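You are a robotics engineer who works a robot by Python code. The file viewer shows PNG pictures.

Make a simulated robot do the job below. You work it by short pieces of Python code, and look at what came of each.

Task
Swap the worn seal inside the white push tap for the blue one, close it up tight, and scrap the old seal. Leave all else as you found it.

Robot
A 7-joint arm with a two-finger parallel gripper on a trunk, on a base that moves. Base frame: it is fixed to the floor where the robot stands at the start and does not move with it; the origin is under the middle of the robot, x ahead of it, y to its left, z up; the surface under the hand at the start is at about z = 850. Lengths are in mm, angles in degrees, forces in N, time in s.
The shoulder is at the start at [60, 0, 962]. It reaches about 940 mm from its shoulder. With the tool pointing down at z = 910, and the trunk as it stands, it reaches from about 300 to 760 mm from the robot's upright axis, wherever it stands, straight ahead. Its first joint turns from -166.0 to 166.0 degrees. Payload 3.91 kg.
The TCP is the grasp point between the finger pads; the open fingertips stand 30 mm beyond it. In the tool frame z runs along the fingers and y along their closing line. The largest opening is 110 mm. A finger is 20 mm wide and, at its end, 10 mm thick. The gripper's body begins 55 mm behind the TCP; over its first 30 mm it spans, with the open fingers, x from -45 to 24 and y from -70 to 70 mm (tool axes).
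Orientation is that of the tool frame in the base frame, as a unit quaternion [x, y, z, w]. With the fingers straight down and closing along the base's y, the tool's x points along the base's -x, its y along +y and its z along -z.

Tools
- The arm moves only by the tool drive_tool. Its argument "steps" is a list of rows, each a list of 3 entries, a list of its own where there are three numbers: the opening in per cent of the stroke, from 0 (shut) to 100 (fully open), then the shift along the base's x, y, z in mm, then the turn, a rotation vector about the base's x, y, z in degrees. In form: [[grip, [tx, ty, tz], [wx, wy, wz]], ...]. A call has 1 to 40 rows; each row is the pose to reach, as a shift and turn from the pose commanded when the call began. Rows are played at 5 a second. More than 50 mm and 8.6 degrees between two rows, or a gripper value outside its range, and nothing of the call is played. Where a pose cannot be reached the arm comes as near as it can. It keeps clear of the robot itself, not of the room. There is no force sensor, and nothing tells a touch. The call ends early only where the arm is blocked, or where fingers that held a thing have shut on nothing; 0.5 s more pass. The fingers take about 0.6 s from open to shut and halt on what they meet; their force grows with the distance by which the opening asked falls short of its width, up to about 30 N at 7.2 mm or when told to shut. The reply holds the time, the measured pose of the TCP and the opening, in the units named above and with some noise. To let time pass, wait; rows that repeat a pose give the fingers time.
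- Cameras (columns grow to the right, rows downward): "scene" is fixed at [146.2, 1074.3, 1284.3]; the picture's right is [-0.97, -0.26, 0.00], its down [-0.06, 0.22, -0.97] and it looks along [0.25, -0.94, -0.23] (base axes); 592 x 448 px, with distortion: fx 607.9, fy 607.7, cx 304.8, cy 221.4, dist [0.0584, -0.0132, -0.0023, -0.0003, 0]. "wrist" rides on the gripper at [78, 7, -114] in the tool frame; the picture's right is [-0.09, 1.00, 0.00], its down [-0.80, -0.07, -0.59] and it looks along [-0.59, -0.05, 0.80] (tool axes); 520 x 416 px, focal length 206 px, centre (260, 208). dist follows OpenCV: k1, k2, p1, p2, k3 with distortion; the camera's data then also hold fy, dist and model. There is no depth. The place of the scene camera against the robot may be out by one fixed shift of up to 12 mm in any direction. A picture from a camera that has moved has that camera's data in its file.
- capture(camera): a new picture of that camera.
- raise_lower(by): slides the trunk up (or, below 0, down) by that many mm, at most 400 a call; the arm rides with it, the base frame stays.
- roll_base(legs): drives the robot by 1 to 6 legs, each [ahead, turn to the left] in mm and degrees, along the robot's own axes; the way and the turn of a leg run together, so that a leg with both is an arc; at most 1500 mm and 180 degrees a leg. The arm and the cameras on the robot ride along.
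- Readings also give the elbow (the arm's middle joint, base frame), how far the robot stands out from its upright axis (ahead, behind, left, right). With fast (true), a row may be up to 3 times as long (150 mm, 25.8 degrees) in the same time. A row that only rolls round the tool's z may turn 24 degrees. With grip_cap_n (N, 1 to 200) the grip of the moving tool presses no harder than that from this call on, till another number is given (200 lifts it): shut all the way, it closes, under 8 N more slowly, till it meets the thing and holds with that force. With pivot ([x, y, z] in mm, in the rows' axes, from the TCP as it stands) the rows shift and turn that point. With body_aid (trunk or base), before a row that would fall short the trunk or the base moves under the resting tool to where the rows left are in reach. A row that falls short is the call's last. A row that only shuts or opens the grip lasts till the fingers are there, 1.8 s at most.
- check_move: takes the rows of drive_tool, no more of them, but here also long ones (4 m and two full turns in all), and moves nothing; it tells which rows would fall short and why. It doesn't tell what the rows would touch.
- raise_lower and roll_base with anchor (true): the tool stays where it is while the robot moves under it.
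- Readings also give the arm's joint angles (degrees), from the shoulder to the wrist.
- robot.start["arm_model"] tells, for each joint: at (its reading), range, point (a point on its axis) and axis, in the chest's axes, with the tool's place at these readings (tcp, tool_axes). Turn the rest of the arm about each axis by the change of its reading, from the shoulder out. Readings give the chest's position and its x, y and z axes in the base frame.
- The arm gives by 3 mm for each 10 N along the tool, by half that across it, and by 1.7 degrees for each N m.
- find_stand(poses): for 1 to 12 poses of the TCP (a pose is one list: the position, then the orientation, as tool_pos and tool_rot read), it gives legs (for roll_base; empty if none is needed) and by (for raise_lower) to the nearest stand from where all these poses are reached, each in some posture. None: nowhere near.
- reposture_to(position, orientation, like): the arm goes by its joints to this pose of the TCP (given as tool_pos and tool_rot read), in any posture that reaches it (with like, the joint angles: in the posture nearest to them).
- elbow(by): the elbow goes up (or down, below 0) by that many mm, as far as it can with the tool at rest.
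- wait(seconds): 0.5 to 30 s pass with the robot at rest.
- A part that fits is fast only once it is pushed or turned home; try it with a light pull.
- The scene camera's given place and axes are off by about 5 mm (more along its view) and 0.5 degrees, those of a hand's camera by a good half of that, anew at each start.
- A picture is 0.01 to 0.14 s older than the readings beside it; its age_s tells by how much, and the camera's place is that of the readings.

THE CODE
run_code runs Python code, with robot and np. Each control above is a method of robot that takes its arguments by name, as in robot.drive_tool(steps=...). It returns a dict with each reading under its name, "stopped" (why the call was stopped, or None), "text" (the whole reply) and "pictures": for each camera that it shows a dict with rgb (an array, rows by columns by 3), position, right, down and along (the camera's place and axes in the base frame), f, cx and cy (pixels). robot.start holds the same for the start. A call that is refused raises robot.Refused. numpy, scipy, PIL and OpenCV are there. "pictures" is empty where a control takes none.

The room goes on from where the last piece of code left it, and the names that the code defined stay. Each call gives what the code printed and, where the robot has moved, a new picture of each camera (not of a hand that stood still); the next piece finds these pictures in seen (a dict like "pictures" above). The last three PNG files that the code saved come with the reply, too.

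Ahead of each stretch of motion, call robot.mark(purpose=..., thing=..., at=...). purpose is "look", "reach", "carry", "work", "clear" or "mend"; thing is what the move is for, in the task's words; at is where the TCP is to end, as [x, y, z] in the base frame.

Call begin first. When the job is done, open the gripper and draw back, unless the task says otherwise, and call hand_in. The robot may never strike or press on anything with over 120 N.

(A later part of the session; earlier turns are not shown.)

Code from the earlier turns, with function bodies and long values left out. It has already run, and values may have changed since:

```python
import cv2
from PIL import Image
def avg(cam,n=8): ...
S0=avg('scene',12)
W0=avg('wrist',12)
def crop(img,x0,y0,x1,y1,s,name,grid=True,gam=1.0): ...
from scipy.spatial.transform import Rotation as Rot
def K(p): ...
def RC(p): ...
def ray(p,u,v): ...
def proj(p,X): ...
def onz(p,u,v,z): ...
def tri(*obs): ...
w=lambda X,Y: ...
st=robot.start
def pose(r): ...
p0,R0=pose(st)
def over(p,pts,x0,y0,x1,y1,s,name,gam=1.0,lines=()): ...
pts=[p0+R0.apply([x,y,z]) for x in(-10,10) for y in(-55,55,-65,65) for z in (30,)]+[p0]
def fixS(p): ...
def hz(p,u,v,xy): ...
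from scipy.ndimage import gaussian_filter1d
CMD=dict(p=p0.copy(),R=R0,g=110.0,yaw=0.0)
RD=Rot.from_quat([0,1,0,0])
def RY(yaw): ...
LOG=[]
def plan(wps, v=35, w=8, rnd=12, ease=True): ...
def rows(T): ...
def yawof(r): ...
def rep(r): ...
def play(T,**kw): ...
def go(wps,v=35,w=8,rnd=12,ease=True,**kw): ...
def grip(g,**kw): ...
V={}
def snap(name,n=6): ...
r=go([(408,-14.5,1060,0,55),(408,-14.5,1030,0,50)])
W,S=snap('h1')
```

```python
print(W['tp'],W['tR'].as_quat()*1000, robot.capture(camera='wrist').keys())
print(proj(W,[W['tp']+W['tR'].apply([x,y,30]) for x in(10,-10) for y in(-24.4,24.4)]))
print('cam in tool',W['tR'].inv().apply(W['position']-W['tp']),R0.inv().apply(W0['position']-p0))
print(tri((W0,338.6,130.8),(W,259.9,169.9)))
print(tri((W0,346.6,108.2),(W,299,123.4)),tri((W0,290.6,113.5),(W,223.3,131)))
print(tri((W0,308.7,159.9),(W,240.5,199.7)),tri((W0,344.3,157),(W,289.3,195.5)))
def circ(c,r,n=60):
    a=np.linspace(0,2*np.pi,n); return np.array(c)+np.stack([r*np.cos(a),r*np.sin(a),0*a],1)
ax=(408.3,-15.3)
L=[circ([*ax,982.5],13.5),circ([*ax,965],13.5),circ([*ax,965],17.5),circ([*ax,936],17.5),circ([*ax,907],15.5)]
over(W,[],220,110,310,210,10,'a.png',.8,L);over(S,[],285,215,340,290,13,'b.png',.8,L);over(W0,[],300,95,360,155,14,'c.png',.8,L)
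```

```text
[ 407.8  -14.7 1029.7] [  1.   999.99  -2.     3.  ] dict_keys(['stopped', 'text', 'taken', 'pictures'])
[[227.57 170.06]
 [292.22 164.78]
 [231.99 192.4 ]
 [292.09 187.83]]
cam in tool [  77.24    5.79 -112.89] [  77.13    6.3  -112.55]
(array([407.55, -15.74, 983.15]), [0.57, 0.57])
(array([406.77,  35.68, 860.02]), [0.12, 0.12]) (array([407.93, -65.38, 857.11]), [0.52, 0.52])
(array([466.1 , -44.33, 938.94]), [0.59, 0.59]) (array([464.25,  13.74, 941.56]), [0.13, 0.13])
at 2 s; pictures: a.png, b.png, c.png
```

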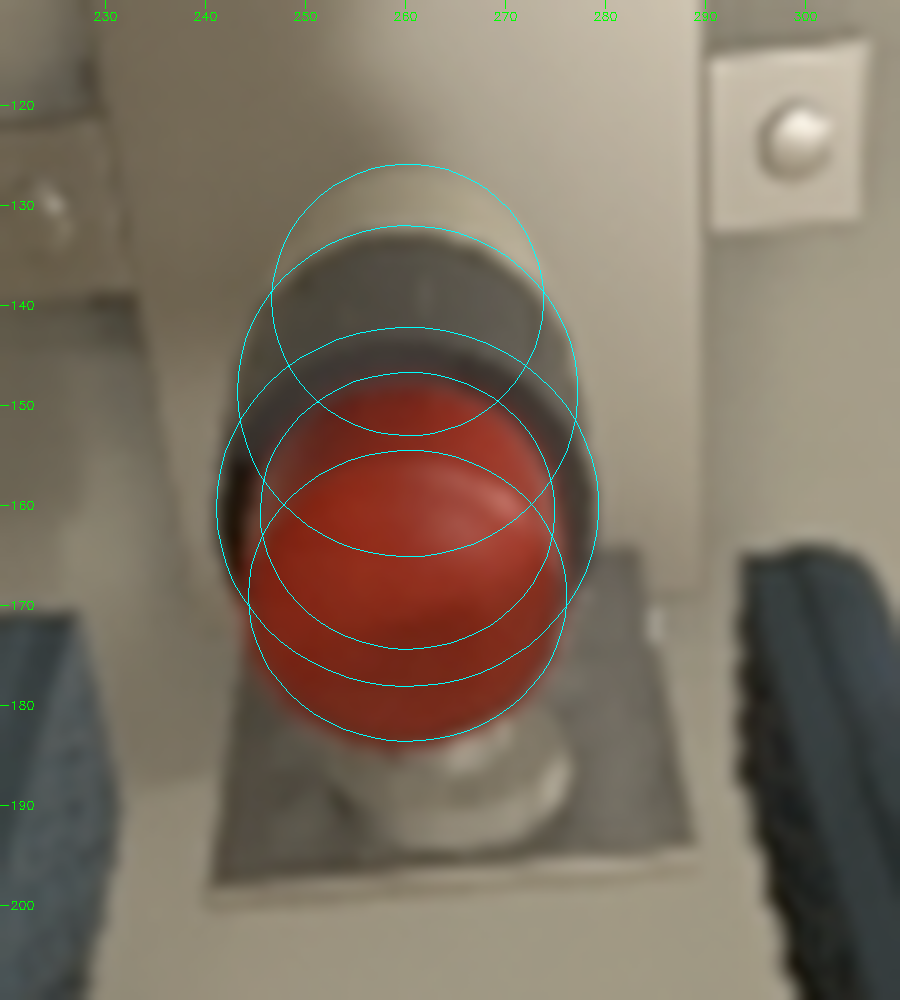

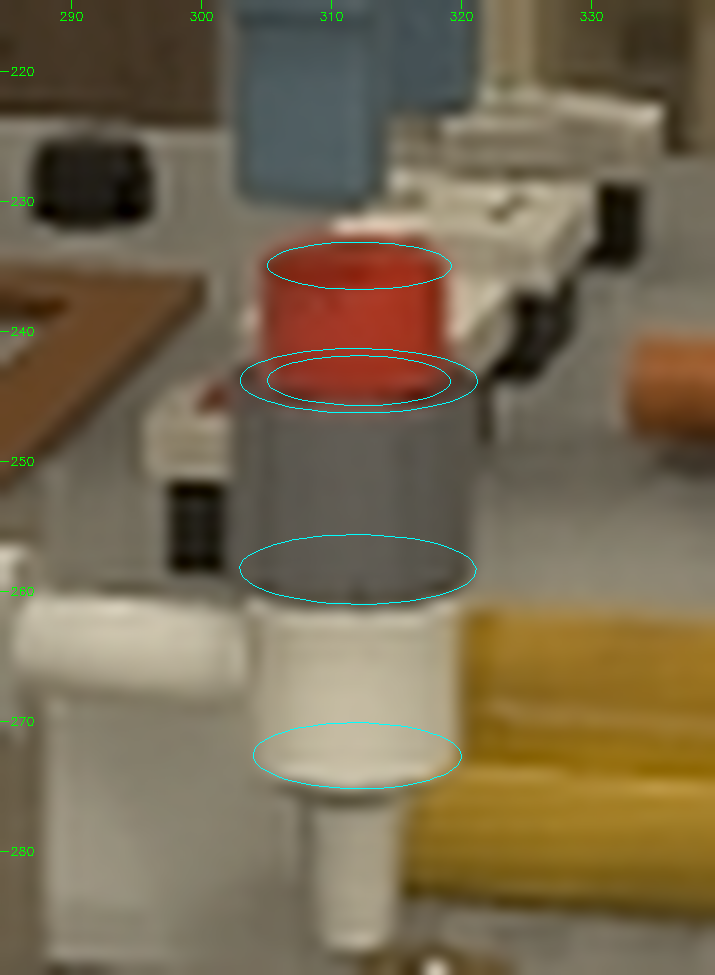

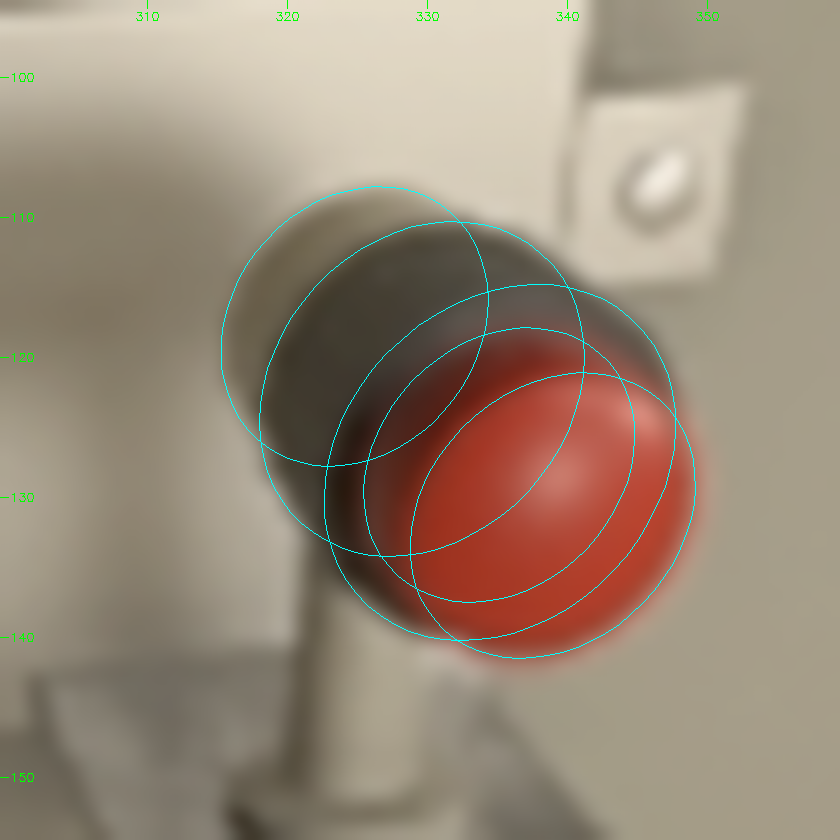

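```python
print('purple',onz(W0,392,164,853),'tab',onz(W0,425,100,852))
AX=np.array([408.7,-15.8])
robot.mark(purpose='reach',thing='red button of the push tap',at=[*AX,998])
go([(*AX,998,0,42)],v=20)
r=grip(0)
W,S=snap('bg')
crop(W['rgb'],210,130,320,240,8,'a.png',gam=.8)
robot.mark(purpose='work',thing='red button of the push tap',at=[*AX,1030])
go([(*AX,1030,0,0)],v=8)
W,S=snap('bup')
crop(W['rgb'],210,110,320,220,9,'b.png',gam=.8);crop(S['rgb'],280,200,345,290,11,'c.png',gam=.8)
```

```text
purple [529.71 154.42 853.  ] tab [406.95 178.32 852.  ]
t 3.3 pos [407.8, -16.0, 999.1] cmd [408.7 -15.8 998. ] yaw 0.0/0.0 tilt [-0.23 -0.  ] open 42.8 j [3.8, -2.0, 1.2, 121.5, 0.1, 60.3, -2.7] stop None
t 3.8 pos [407.8, -16.1, 999.3] cmd [408.7 -15.8 998. ] yaw -0.1/0.0 tilt [-0.23  0.  ] open 27.1 j [3.8, -2.0, 1.1, 121.5, 0.1, 60.3, -2.7] stop None
t 5.3 pos [407.6, -16.0, 1029.4] cmd [ 408.7  -15.8 1030. ] yaw 0.0/0.0 tilt [-0.34 -0.  ] open 27.1 j [3.8, -3.7, 1.1, 117.7, 0.1, 65.7, -2.6] stop None
at 5 s; pictures: scene, wrist, a.png, b.png, c.png
```

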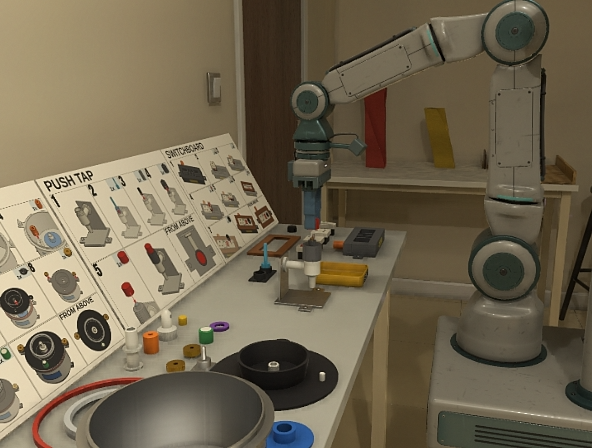

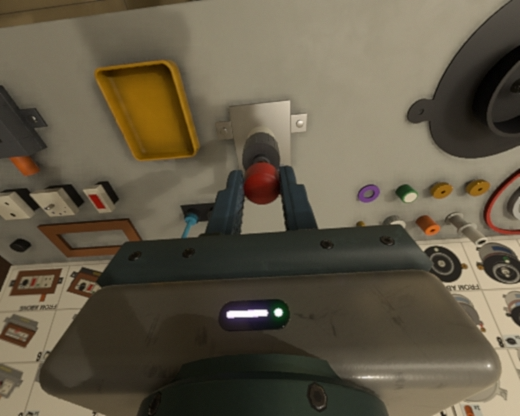

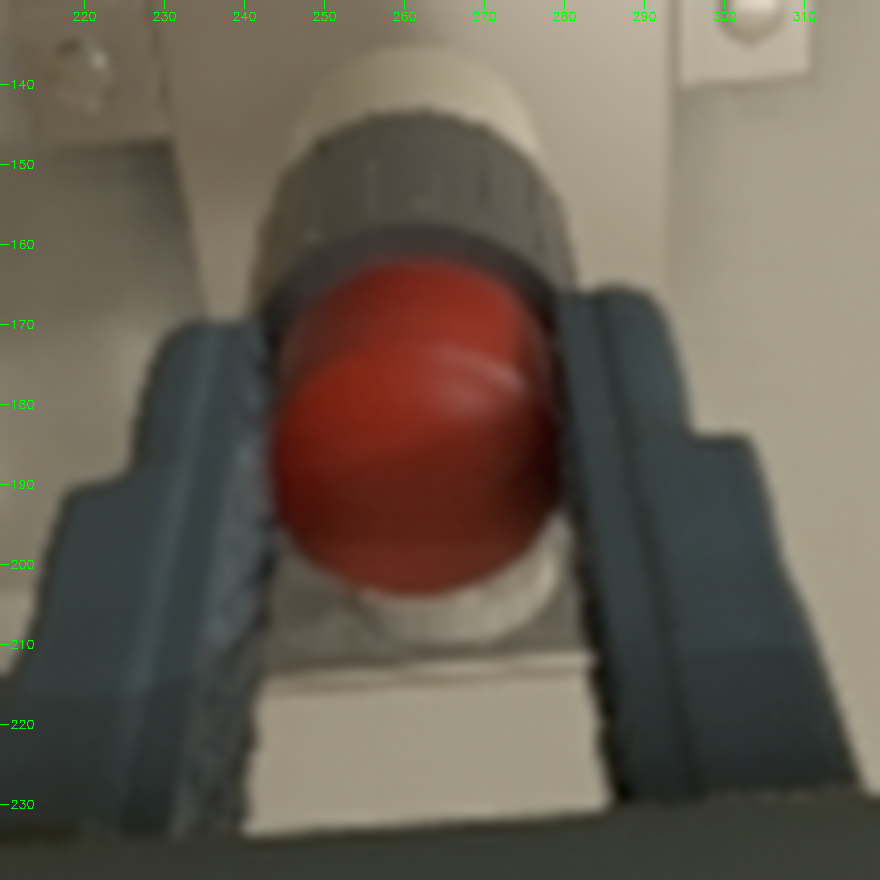

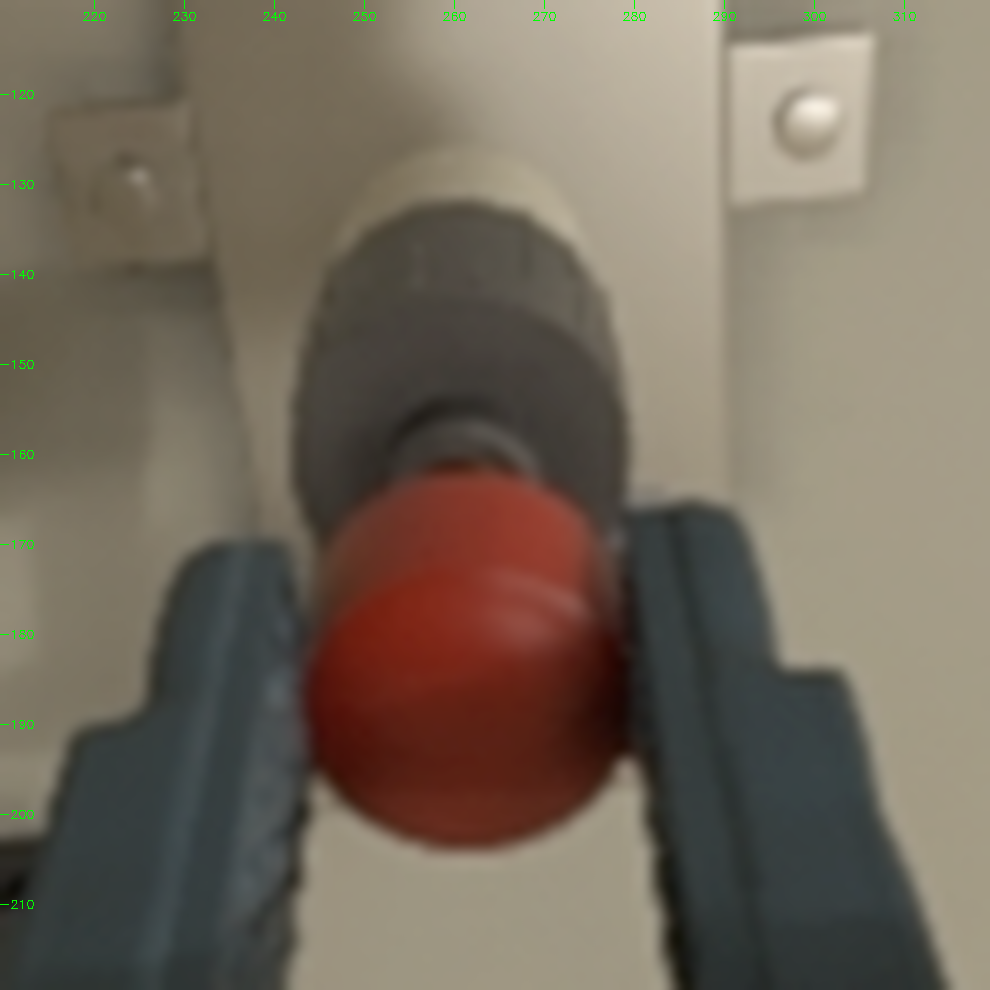

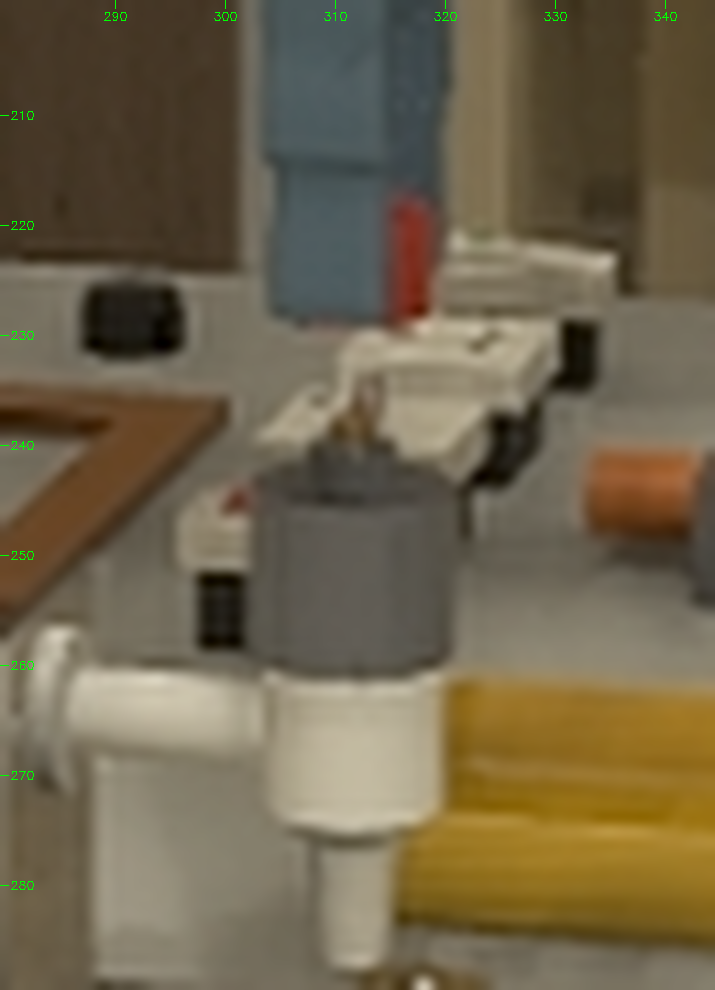

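```python
print('edge',onz(W0,400,12,850))
BP=np.array([368,105.])
robot.mark(purpose='carry',thing='red button of the push tap',at=[*BP,883])
T=plan([(375,95,1025,0,0),(*BP,960,0,0),(*BP,890,0,0)],v=35,rnd=20)
T=np.vstack([T,[[*BP,885.5,0,0],[*BP,883,0,0]]])
r=play(T)
W,S=snap('bdown')
crop(W['rgb'],210,110,320,220,9,'b.png',gam=.8);crop(S['rgb'],280,260,360,350,11,'c.png',gam=.8)
```

```text
edge [282.49  97.24 850.  ]
t 8.0 pos [367.9, 103.1, 882.7] cmd [368. 105. 883.] yaw 0.0/0.0 tilt [-0.23 -0.  ] open 27.1 j [-5.9, 5.6, 13.3, 135.4, -2.1, 38.9, 20.8] stop None
at 8 s; pictures: scene, wrist, b.png, c.png
```

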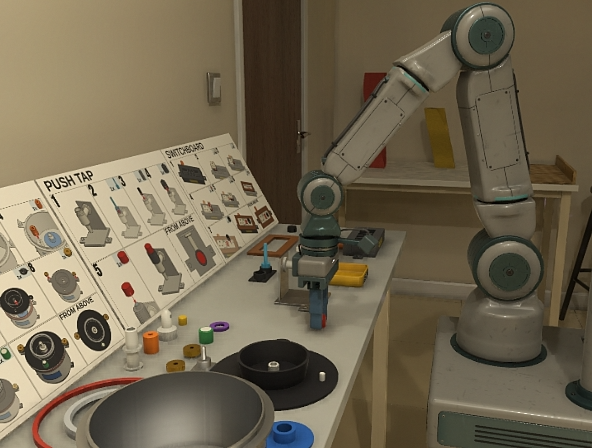

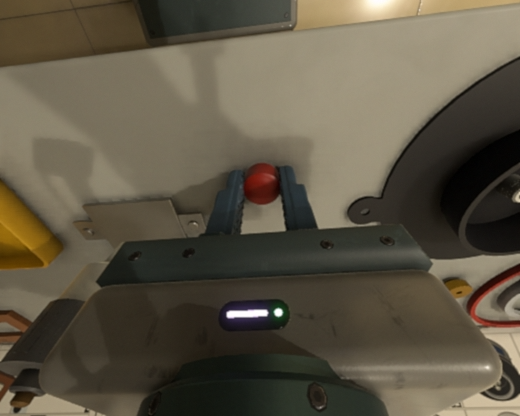

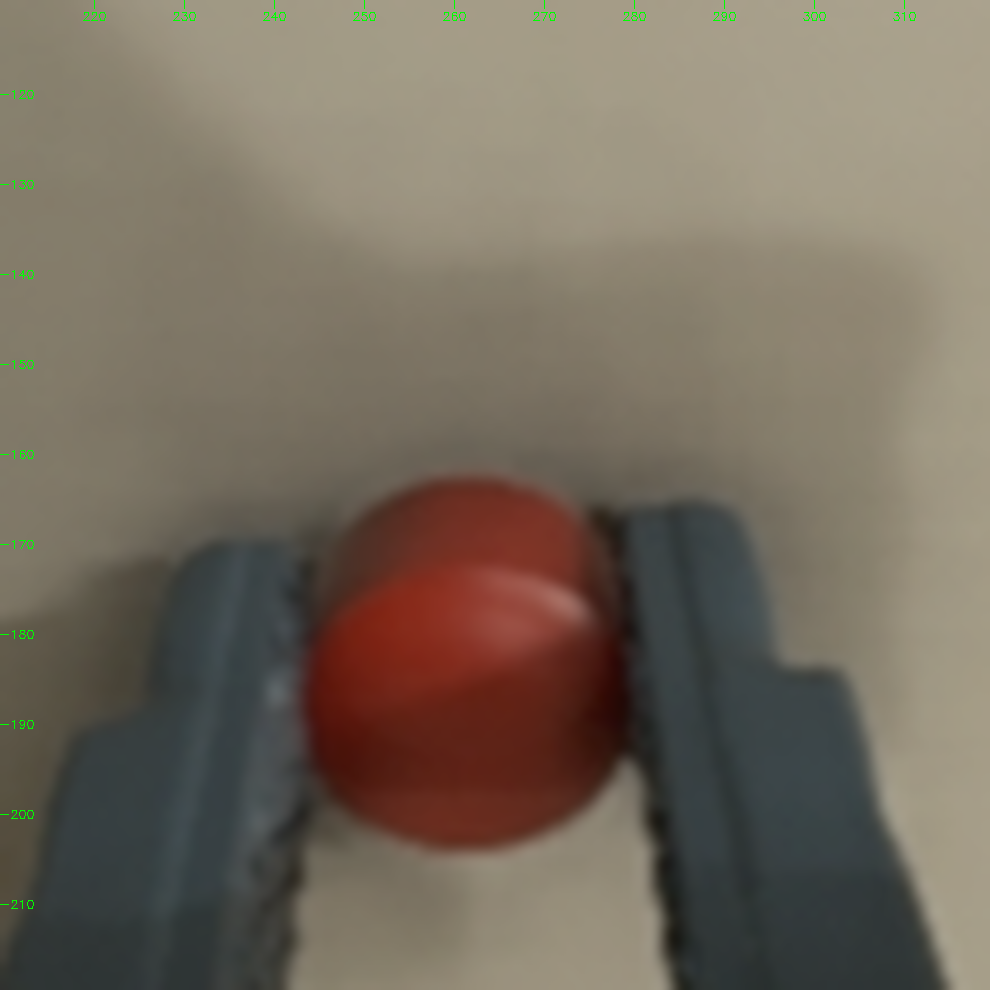

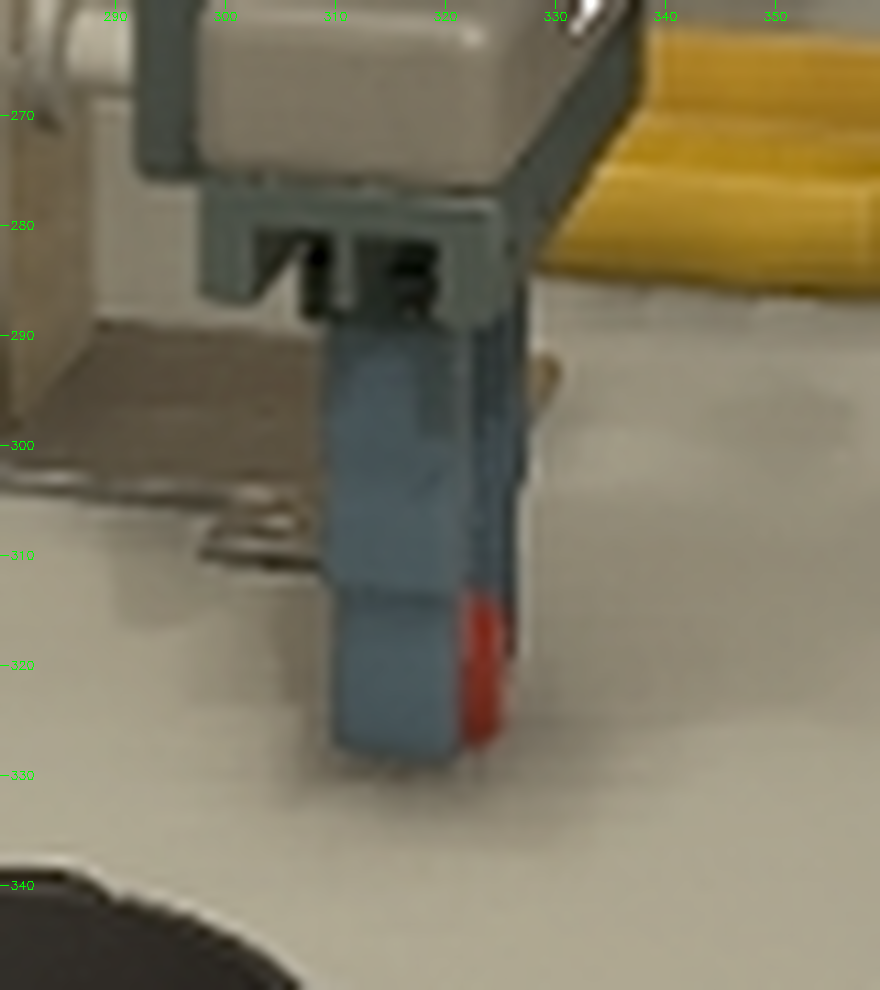

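```python
crop(W['rgb'],0,270,130,416,7,'a.png',gam=.6)
crop(W['rgb'],60,180,220,270,7,'b.png',gam=.8)
Wb=V['bg'][0]
L=[circ([*AX,983],13.5),circ([*AX,967],13.5),circ([*AX,965],17),circ([*AX,936],17),circ([*AX,907],15.5)]
over(Wb,[],220,125,310,215,10,'c.png',.8,L)
print(W['position'],W['tR'].inv().apply(W['position']-W['tp']))
```

```text
[289.9 110.3 996.8] [  77.54    7.2  -114.41]
at 8 s; pictures: a.png, b.png, c.png
```

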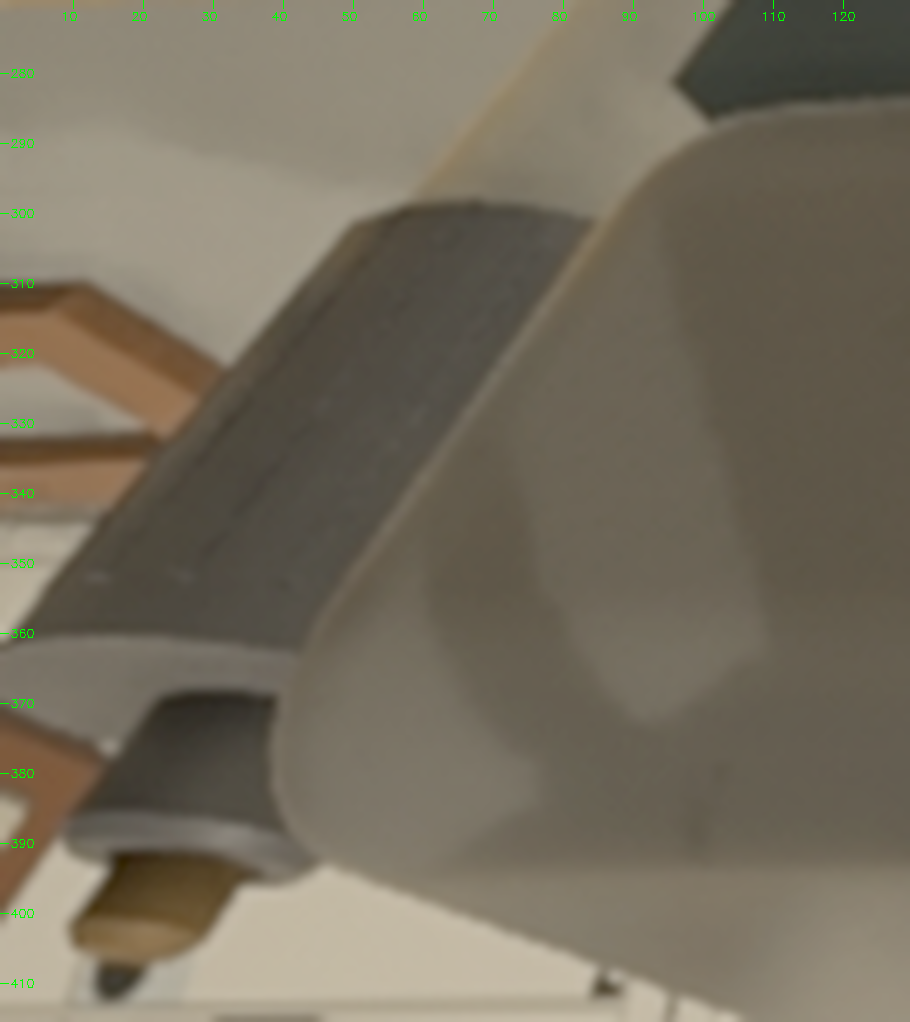

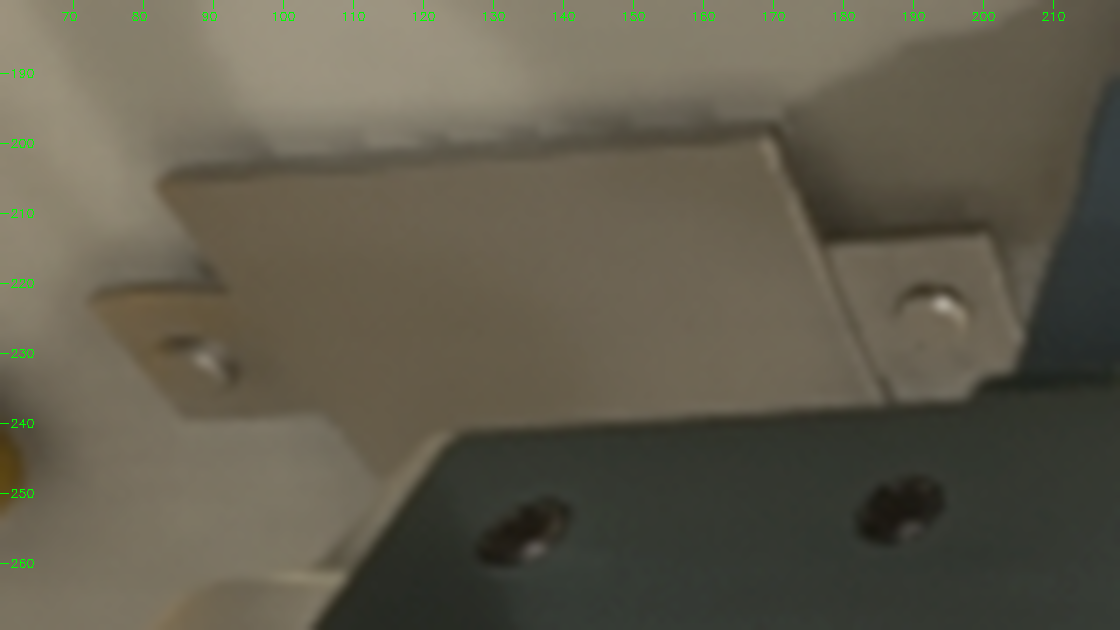

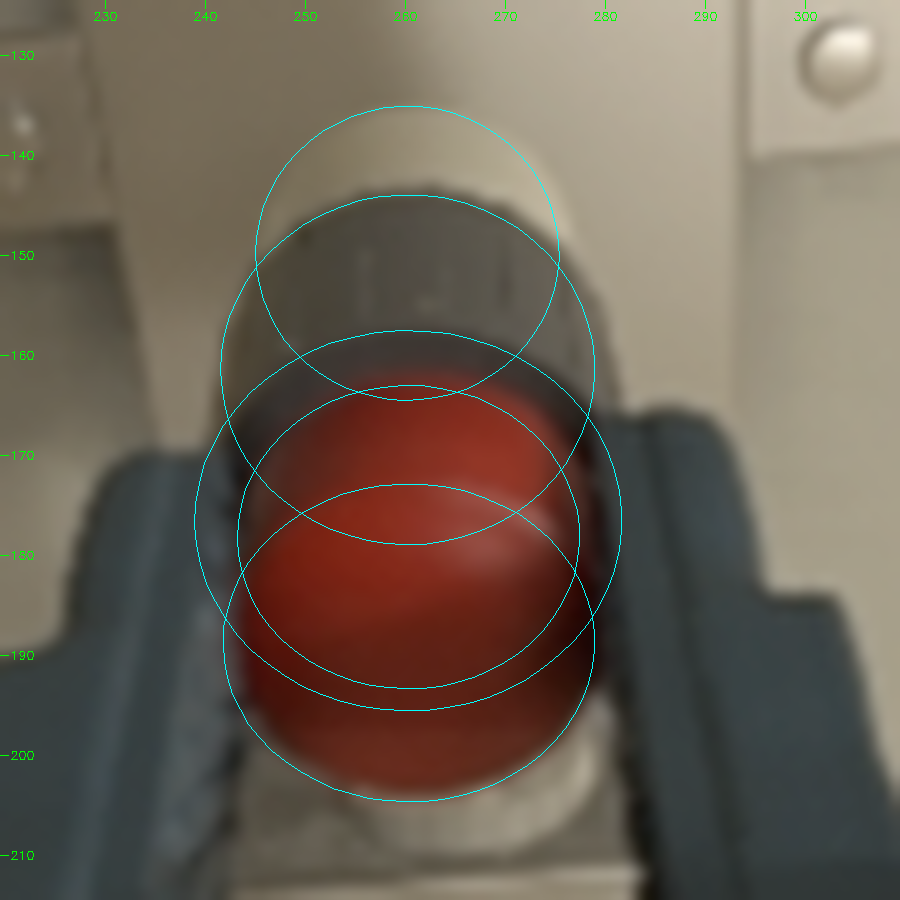

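```python
for r in [st]+LOG:
    p,R=pose(r); c=r['pictures']['wrist']
    print(R.inv().apply(c['position']-p), (R.inv()*Rot.from_matrix(RC(c).T)).as_euler('xyz',degrees=True), c['position'], r['chest position'],r['robot x, y, heading'])
for k in V: print(k,V[k][0]['position'])
print(seen['wrist']['position'])
print(tri((W0,297.2,95.6),(W,81.8,206.2)),tri((W0,342,91),(W,169.3,199.2)))
print(hz(W,171,196.7,(378.6,23.5)))
print('stem top',hz(W,19.3,403.8,AX),'boss top',hz(W,28,390.8,AX))
L=[circ([*AX,981],3.5),circ([*AX,973],7),circ([*AX,965],7),circ([*AX,965],17),circ([*AX,935],17)]
over(W,[],0,270,130,416,7,'a.png',.6,L)
```

```text
[  77.13    6.3  -112.55] [-36.58   0.11  94.98] [ 316.3 -115.3 1269.2] [0.3, 0.4, 961.8] [-1.9, -0.1, -0.2]
Traceback (most recent call last):
  File "code11", line 2, in <module>
    p,R=pose(r); c=r['pictures']['wrist']
                   ~~~~~~~~~~~~~^^^^^^^^^
KeyError: 'wrist'
at 8 s; pictures: none, as the robot has not moved
```

```python
for k in V:
    c=V[k][0]; p,R=c['tp'],c['tR']
    print(k,R.inv().apply(c['position']-p), (R.inv()*Rot.from_matrix(RC(c).T)).as_euler('xyz',degrees=True), c['position'])
print(seen['wrist']['position'])
print(tri((W0,297.2,95.6),(W,81.8,206.2)),tri((W0,342,91),(W,169.3,199.2)))
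print(hz(W,171,196.7,(378.6,23.5)))
print('stem top',hz(W,19.3,403.8,AX),'boss top',hz(W,28,390.8,AX))
L=[circ([*AX,981],3.5),circ([*AX,973],7),circ([*AX,965],7),circ([*AX,965],17),circ([*AX,935],17)]
over(W,[],0,270,130,416,7,'a.png',.6,L)
```

```text
start [  77.13    6.3  -112.55] [-36.58   0.11  94.98] [ 316.3 -115.3 1269.2]
h1 [  77.24    5.79 -112.89] [-36.41   0.14  95.  ] [ 329.9   -8.3 1142.1]
bg [  77.47    6.84 -112.21] [-36.54   0.01  94.98] [ 329.9   -9.1 1111.2]
bup [  76.82    6.1  -113.76] [-36.47   0.1   95.06] [ 330.1   -9.9 1142.7]
bdown [  77.54    7.2  -114.41] [-36.49   0.08  94.98] [289.9 110.3 996.8]
[289.9 110.3 996.8]
(array([380.62, -52.72, 852.24]), [1.1, 1.1]) (array([379.78,  25.92, 853.33]), [0.8, 0.8])
[380.91  26.   849.06]
stem top [411.03 -13.52 973.97] boss top [410.97 -13.58 969.33]
at 8 s; pictures: a.png
```

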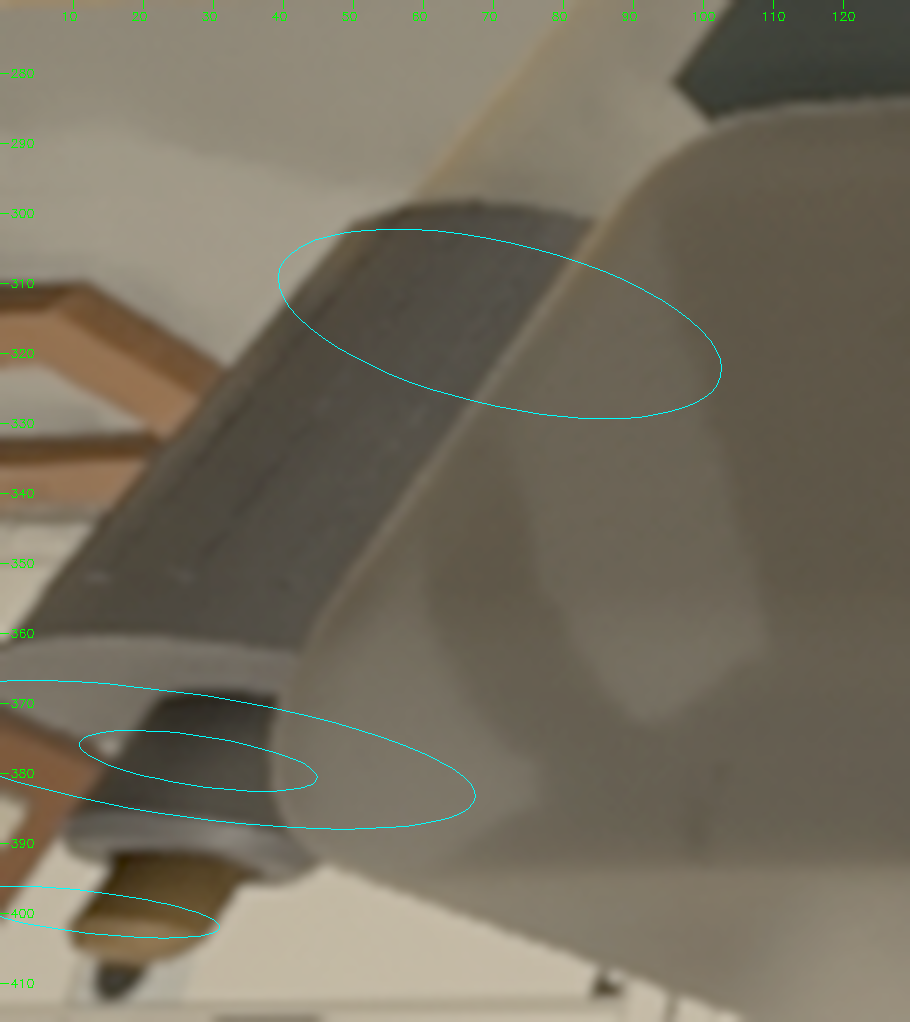

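```python
robot.mark(purpose='clear',thing='red button of the push tap',at=[*BP,915])
grip(42)
snap('brel',3)
robot.mark(purpose='reach',thing='grey cap of the push tap',at=[*AX,1015])
r=go([(*BP,925,0,42),(372,95,1025,-70,50),(*AX,1030,-150,55),(*AX,1015,-160,55)],v=30,w=8.4)
W,S=snap('h2')
L=[circ([*AX,975],3.5),circ([*AX,970],7),circ([*AX,963],7),circ([*AX,963],17),circ([*AX,934],17)]
over(W,[],210,120,320,220,9,'a.png',.7,L);crop(S['rgb'],280,200,345,290,11,'c.png',gam=.8)
```

```text
t 8.6 pos [368.0, 103.3, 882.6] cmd [368. 105. 883.] yaw 0.0/0.0 tilt [-0.23 -0.  ] open 41.8 j [-5.9, 5.6, 13.3, 135.4, -2.2, 38.9, 20.9] stop None
t 13.6 pos [407.8, -16.2, 1015.2] cmd [ 408.7  -15.8 1015. ] yaw -160.0/-160.0 tilt [ 0.13 -0.09] open 54.0 j [11.6, -2.9, 8.6, 119.3, 0.5, 63.8, 156.8] stop None
at 14 s; pictures: scene, wrist, a.png, c.png
```

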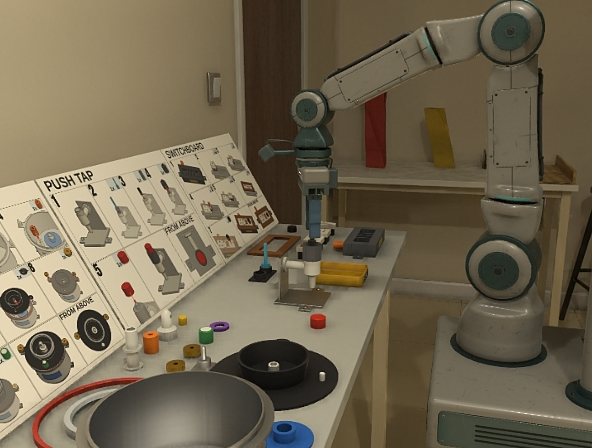

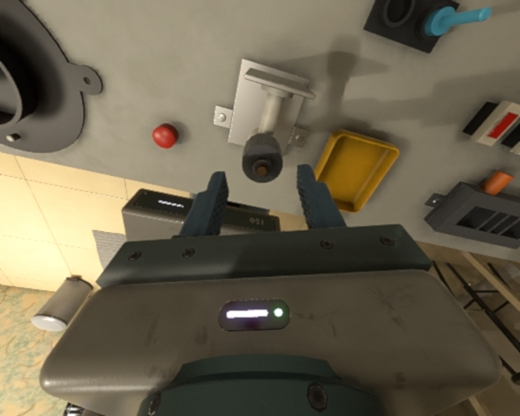

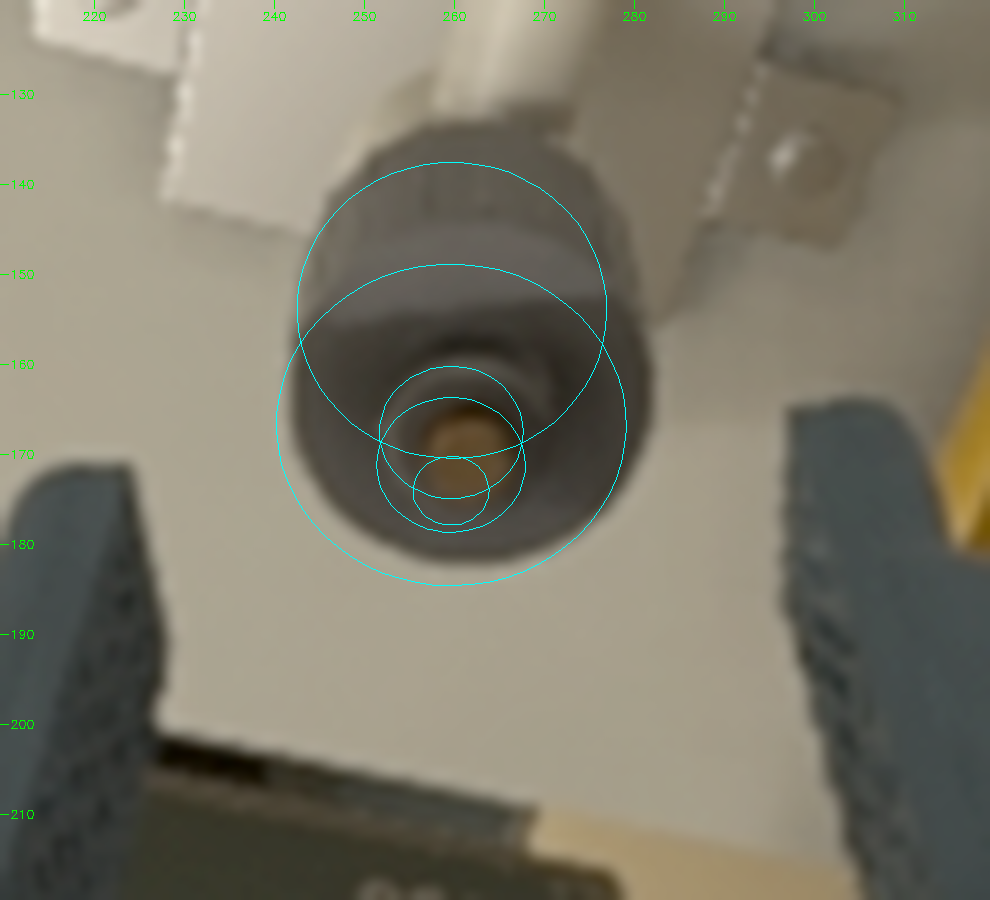

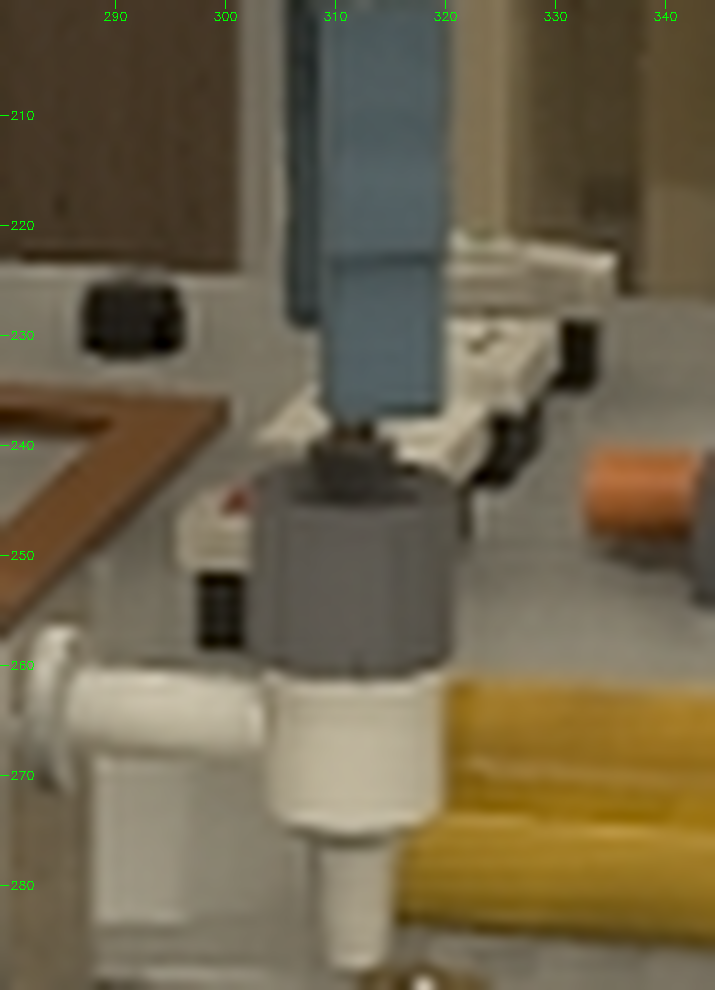

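```python
def ortho(p,x0,x1,y0,y1,z,res):
    xs=np.arange(x0,x1,res);ys=np.arange(y0,y1,res)
    X,Y=np.meshgrid(xs,ys,indexing='ij'); Pw=np.stack([X,Y,np.full_like(X,z)],-1).reshape(-1,3)
    c=(Pw-p['position'])@RC(p).T; uv=(c[:,:2]/c[:,2:]*p['f']+[p['cx'],p['cy']]).reshape(len(xs),len(ys),2).astype(np.float32)
    return cv2.remap(p['rgb'],uv[...,0],uv[...,1],cv2.INTER_CUBIC)
ims=[ortho(V[k][0],280.,640,-420.,260,853,1.) for k in ['start','h1','bg','bup','bdown','h2']]
Image.fromarray(np.vstack([np.hstack(ims[i:i+2]) for i in(0,2,4)])).save('a.png')
crop(W['rgb'],200,45,330,160,8,'b.png',gam=.8)
crop(W['rgb'],350,0,510,70,7,'c.png',gam=.7)
```

```text
at 14 s; pictures: a.png, b.png, c.png
```

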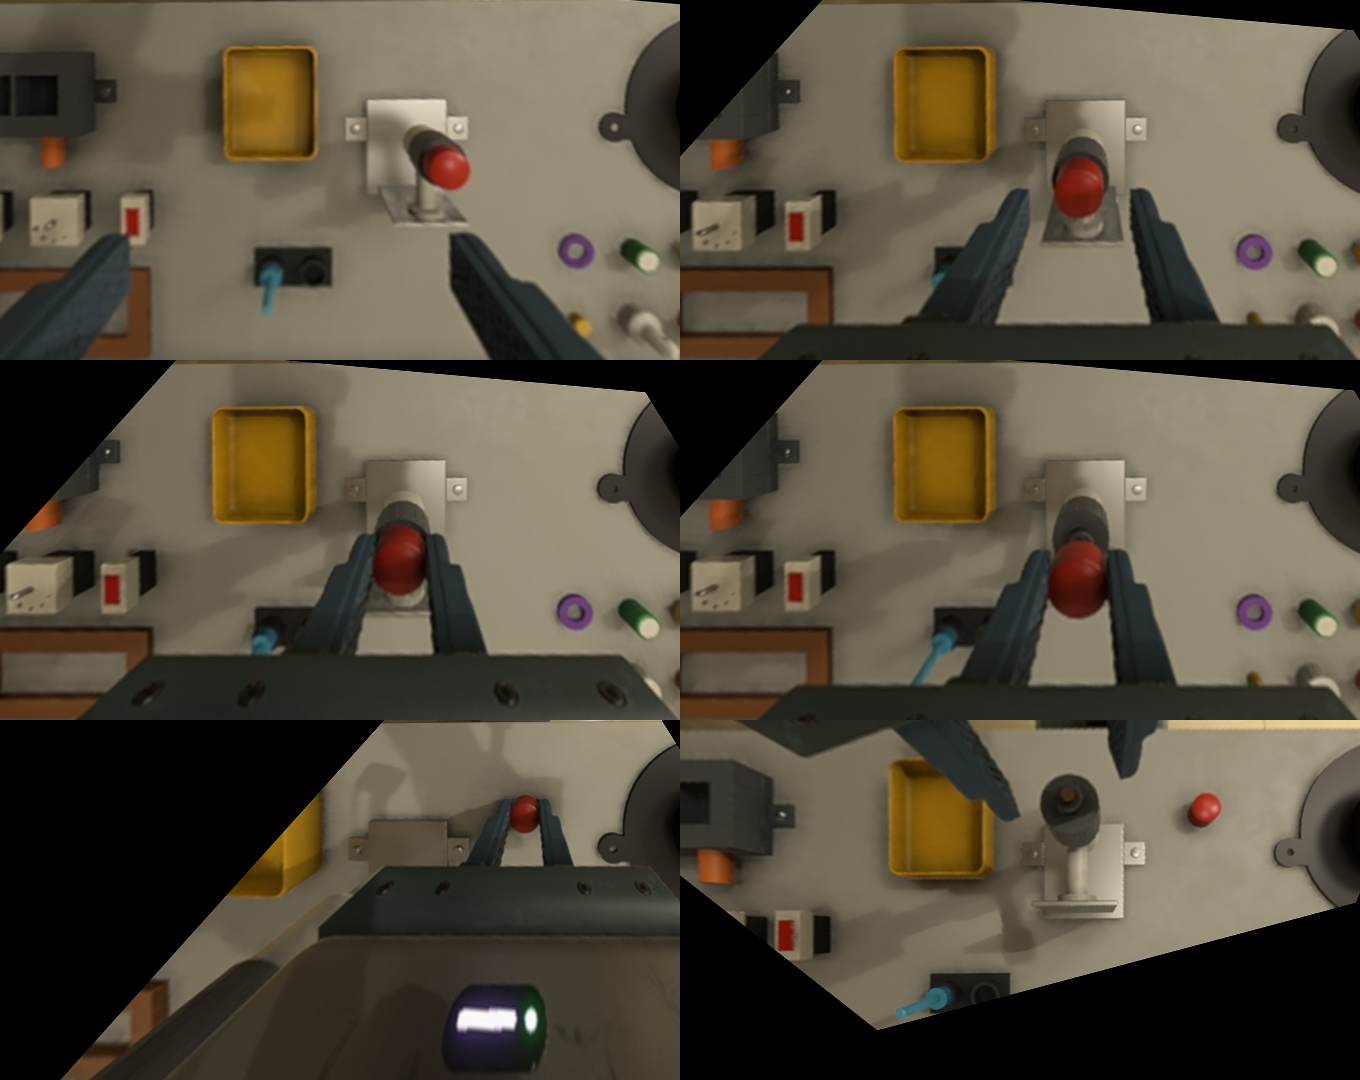

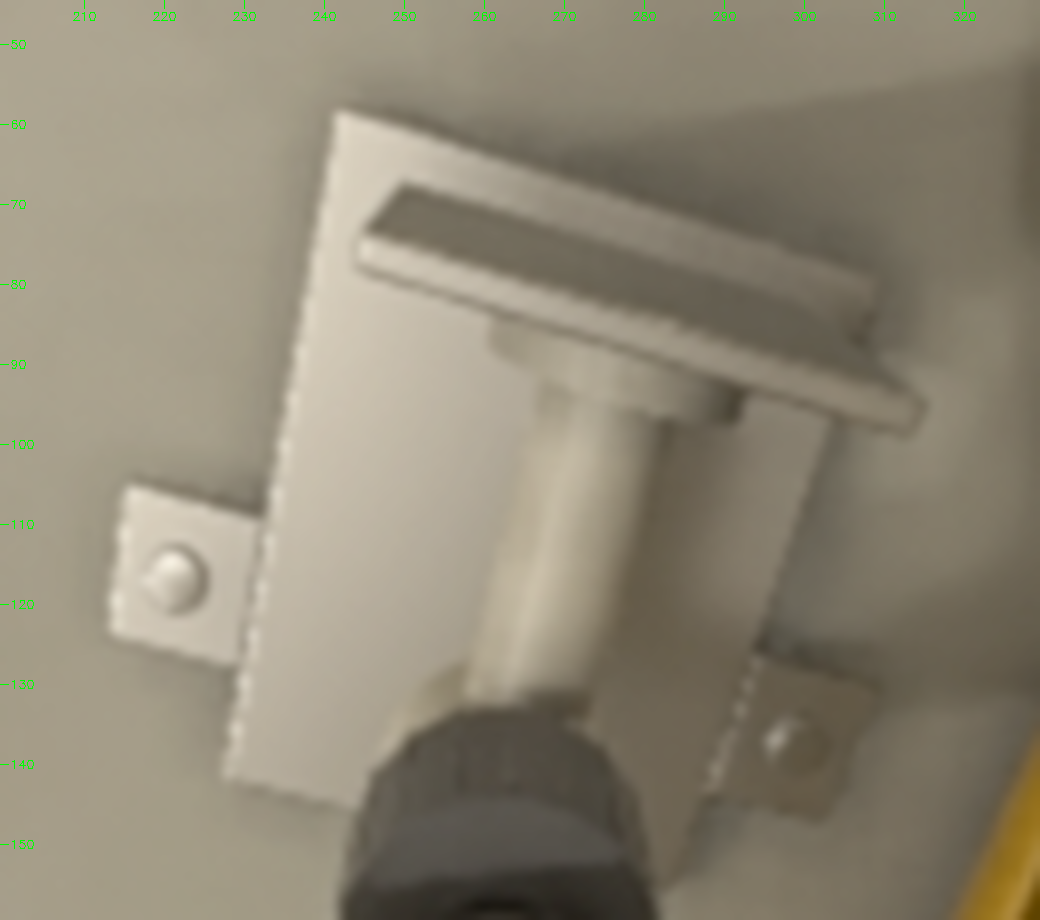

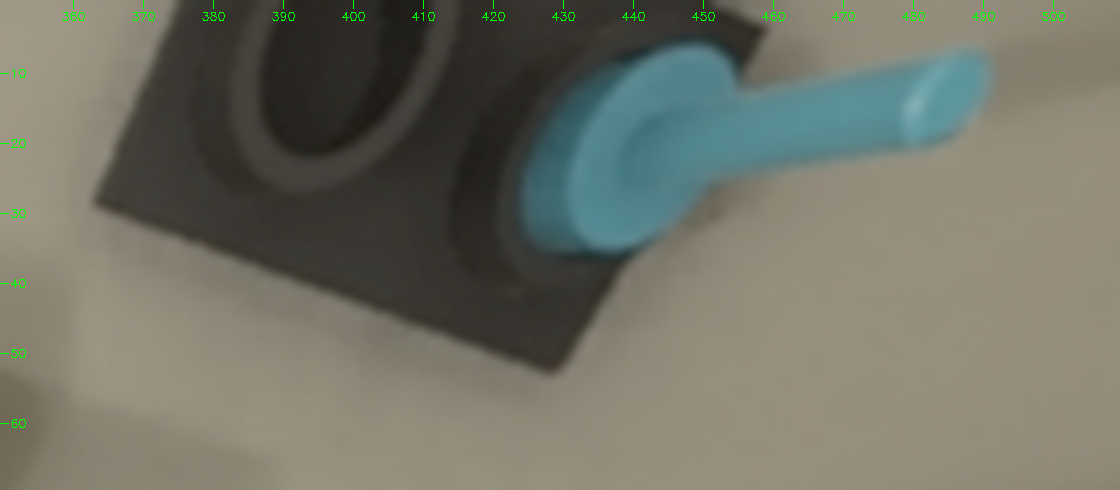

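```python
from scipy.ndimage import map_coordinates, gaussian_filter
FE=dict(tab=([410,38,853],17),dtab=([410,190,853],19),stab=([373,-312,853],14),hc1=([530,-166,852],9),hc2=([530,-89,852],9),purple=([532,155,855],21),sw=([495,-279,877],15),fr=([549,-269,855],10),pc=([381,25,854],9))
VIS=dict(start='tab dtab stab hc1 hc2 purple sw fr pc',h1='tab dtab stab purple sw fr pc',bg='tab dtab stab hc1 purple sw fr pc',bup='tab dtab stab hc1 purple sw fr pc',bdown='dtab',h2='tab dtab stab hc1 hc2 sw pc')
def gm(im):
    g=gaussian_filter(np.log(im.astype(float)+15),(1.5,1.5,0)); return np.sqrt(np.sqrt((np.gradient(g,axis=0)**2+np.gradient(g,axis=1)**2).sum(2))).astype(np.float32)
def match(ref,p,X,h,m=9,res=.4):
    A=ortho(ref,X[0]-h,X[0]+h,X[1]-h,X[1]+h,float(X[2]),res); m=round(m/res)*res
    B=ortho(p,X[0]-h-m,X[0]+h+m,X[1]-h-m,X[1]+h+m,float(X[2]),res)
    C=cv2.matchTemplate(gm(B),gm(A),cv2.TM_CCOEFF_NORMED); i,j=np.unravel_index(C.argmax(),C.shape)
    return np.array([i*res-m,j*res-m,0]),C.max(),A,B[i:i+A.shape[0],j:j+A.shape[1]]
OBS=[];tiles=np.zeros((6*110,9*110,3),np.uint8)
for a,(k,s) in enumerate(VIS.items()):
    for f in s.split():
        X,h=FE[f]; ref=V['bup' if f in VIS['bup'] else 'start'][0]
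        d,c,A,B=match(ref,V[k][0],X,h); uv=proj(V[k][0],X+d)[0]; print(k,f,d[:2],round(c,2)); OBS.append((k,f,*uv))
        b=list(FE).index(f); tiles[a*110:a*110+B.shape[0],b*110:b*110+B.shape[1]]=B
Image.fromarray(tiles).save('a.png')
crop(V['bup'][0]['rgb'],170,195,225,245,14,'b.png',gam=.7)
```

```text
start tab [-1.2  1.6] 0.7
start dtab [-1.2  2.4] 0.81
start stab [-0.4 -2.4] 0.67
start hc1 [0.  0.8] 0.96
start hc2 [0. 0.] 1.0
start purple [-0.8  1.6] 0.82
start sw [-1.2  2. ] 0.73
start fr [ 0.4 -2.4] 0.94
start pc [-0.8  1.6] 0.91
h1 tab [0.  0.4] 0.96
h1 dtab [0.  0.4] 0.98
h1 stab [0.  0.8] 0.94
h1 purple [0. 0.] 0.98
h1 sw [-0.4  0.8] 0.98
h1 fr [-0.4  1.2] 0.98
h1 pc [0.  0.4] 0.98
bg tab [0.  0.8] 0.95
bg dtab [0.  0.4] 0.97
bg stab [0.  0.8] 0.62
bg hc1 [-0.4  0.8] 0.98
bg purple [-0.4  0.4] 0.98
bg sw [0.4 0. ] 0.96
bg fr [0.  0.8] 0.98
bg pc [0.  0.8] 0.96
bup tab [0. 0.] 1.0
bup dtab [0. 0.] 1.0
bup stab [0. 0.] 1.0
bup hc1 [0. 0.] 1.0
bup purple [0. 0.] 1.0
bup sw [0. 0.] 1.0
bup fr [0. 0.] 1.0
bup pc [0. 0.] 1.0
bdown dtab [0.  0.4] 0.7
h2 tab [ 4.  -1.2] 0.81
h2 dtab [ 4.4 -3.6] 0.77
h2 stab [ 4.4 -4.4] 0.73
h2 hc1 [ 5.2 -4. ] 0.86
h2 hc2 [ 4.8 -2. ] 0.8
h2 sw [ 2.  -6.4] 0.64
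h2 pc [ 4.4 -0.8] 0.88
at 14 s; pictures: a.png, b.png
```

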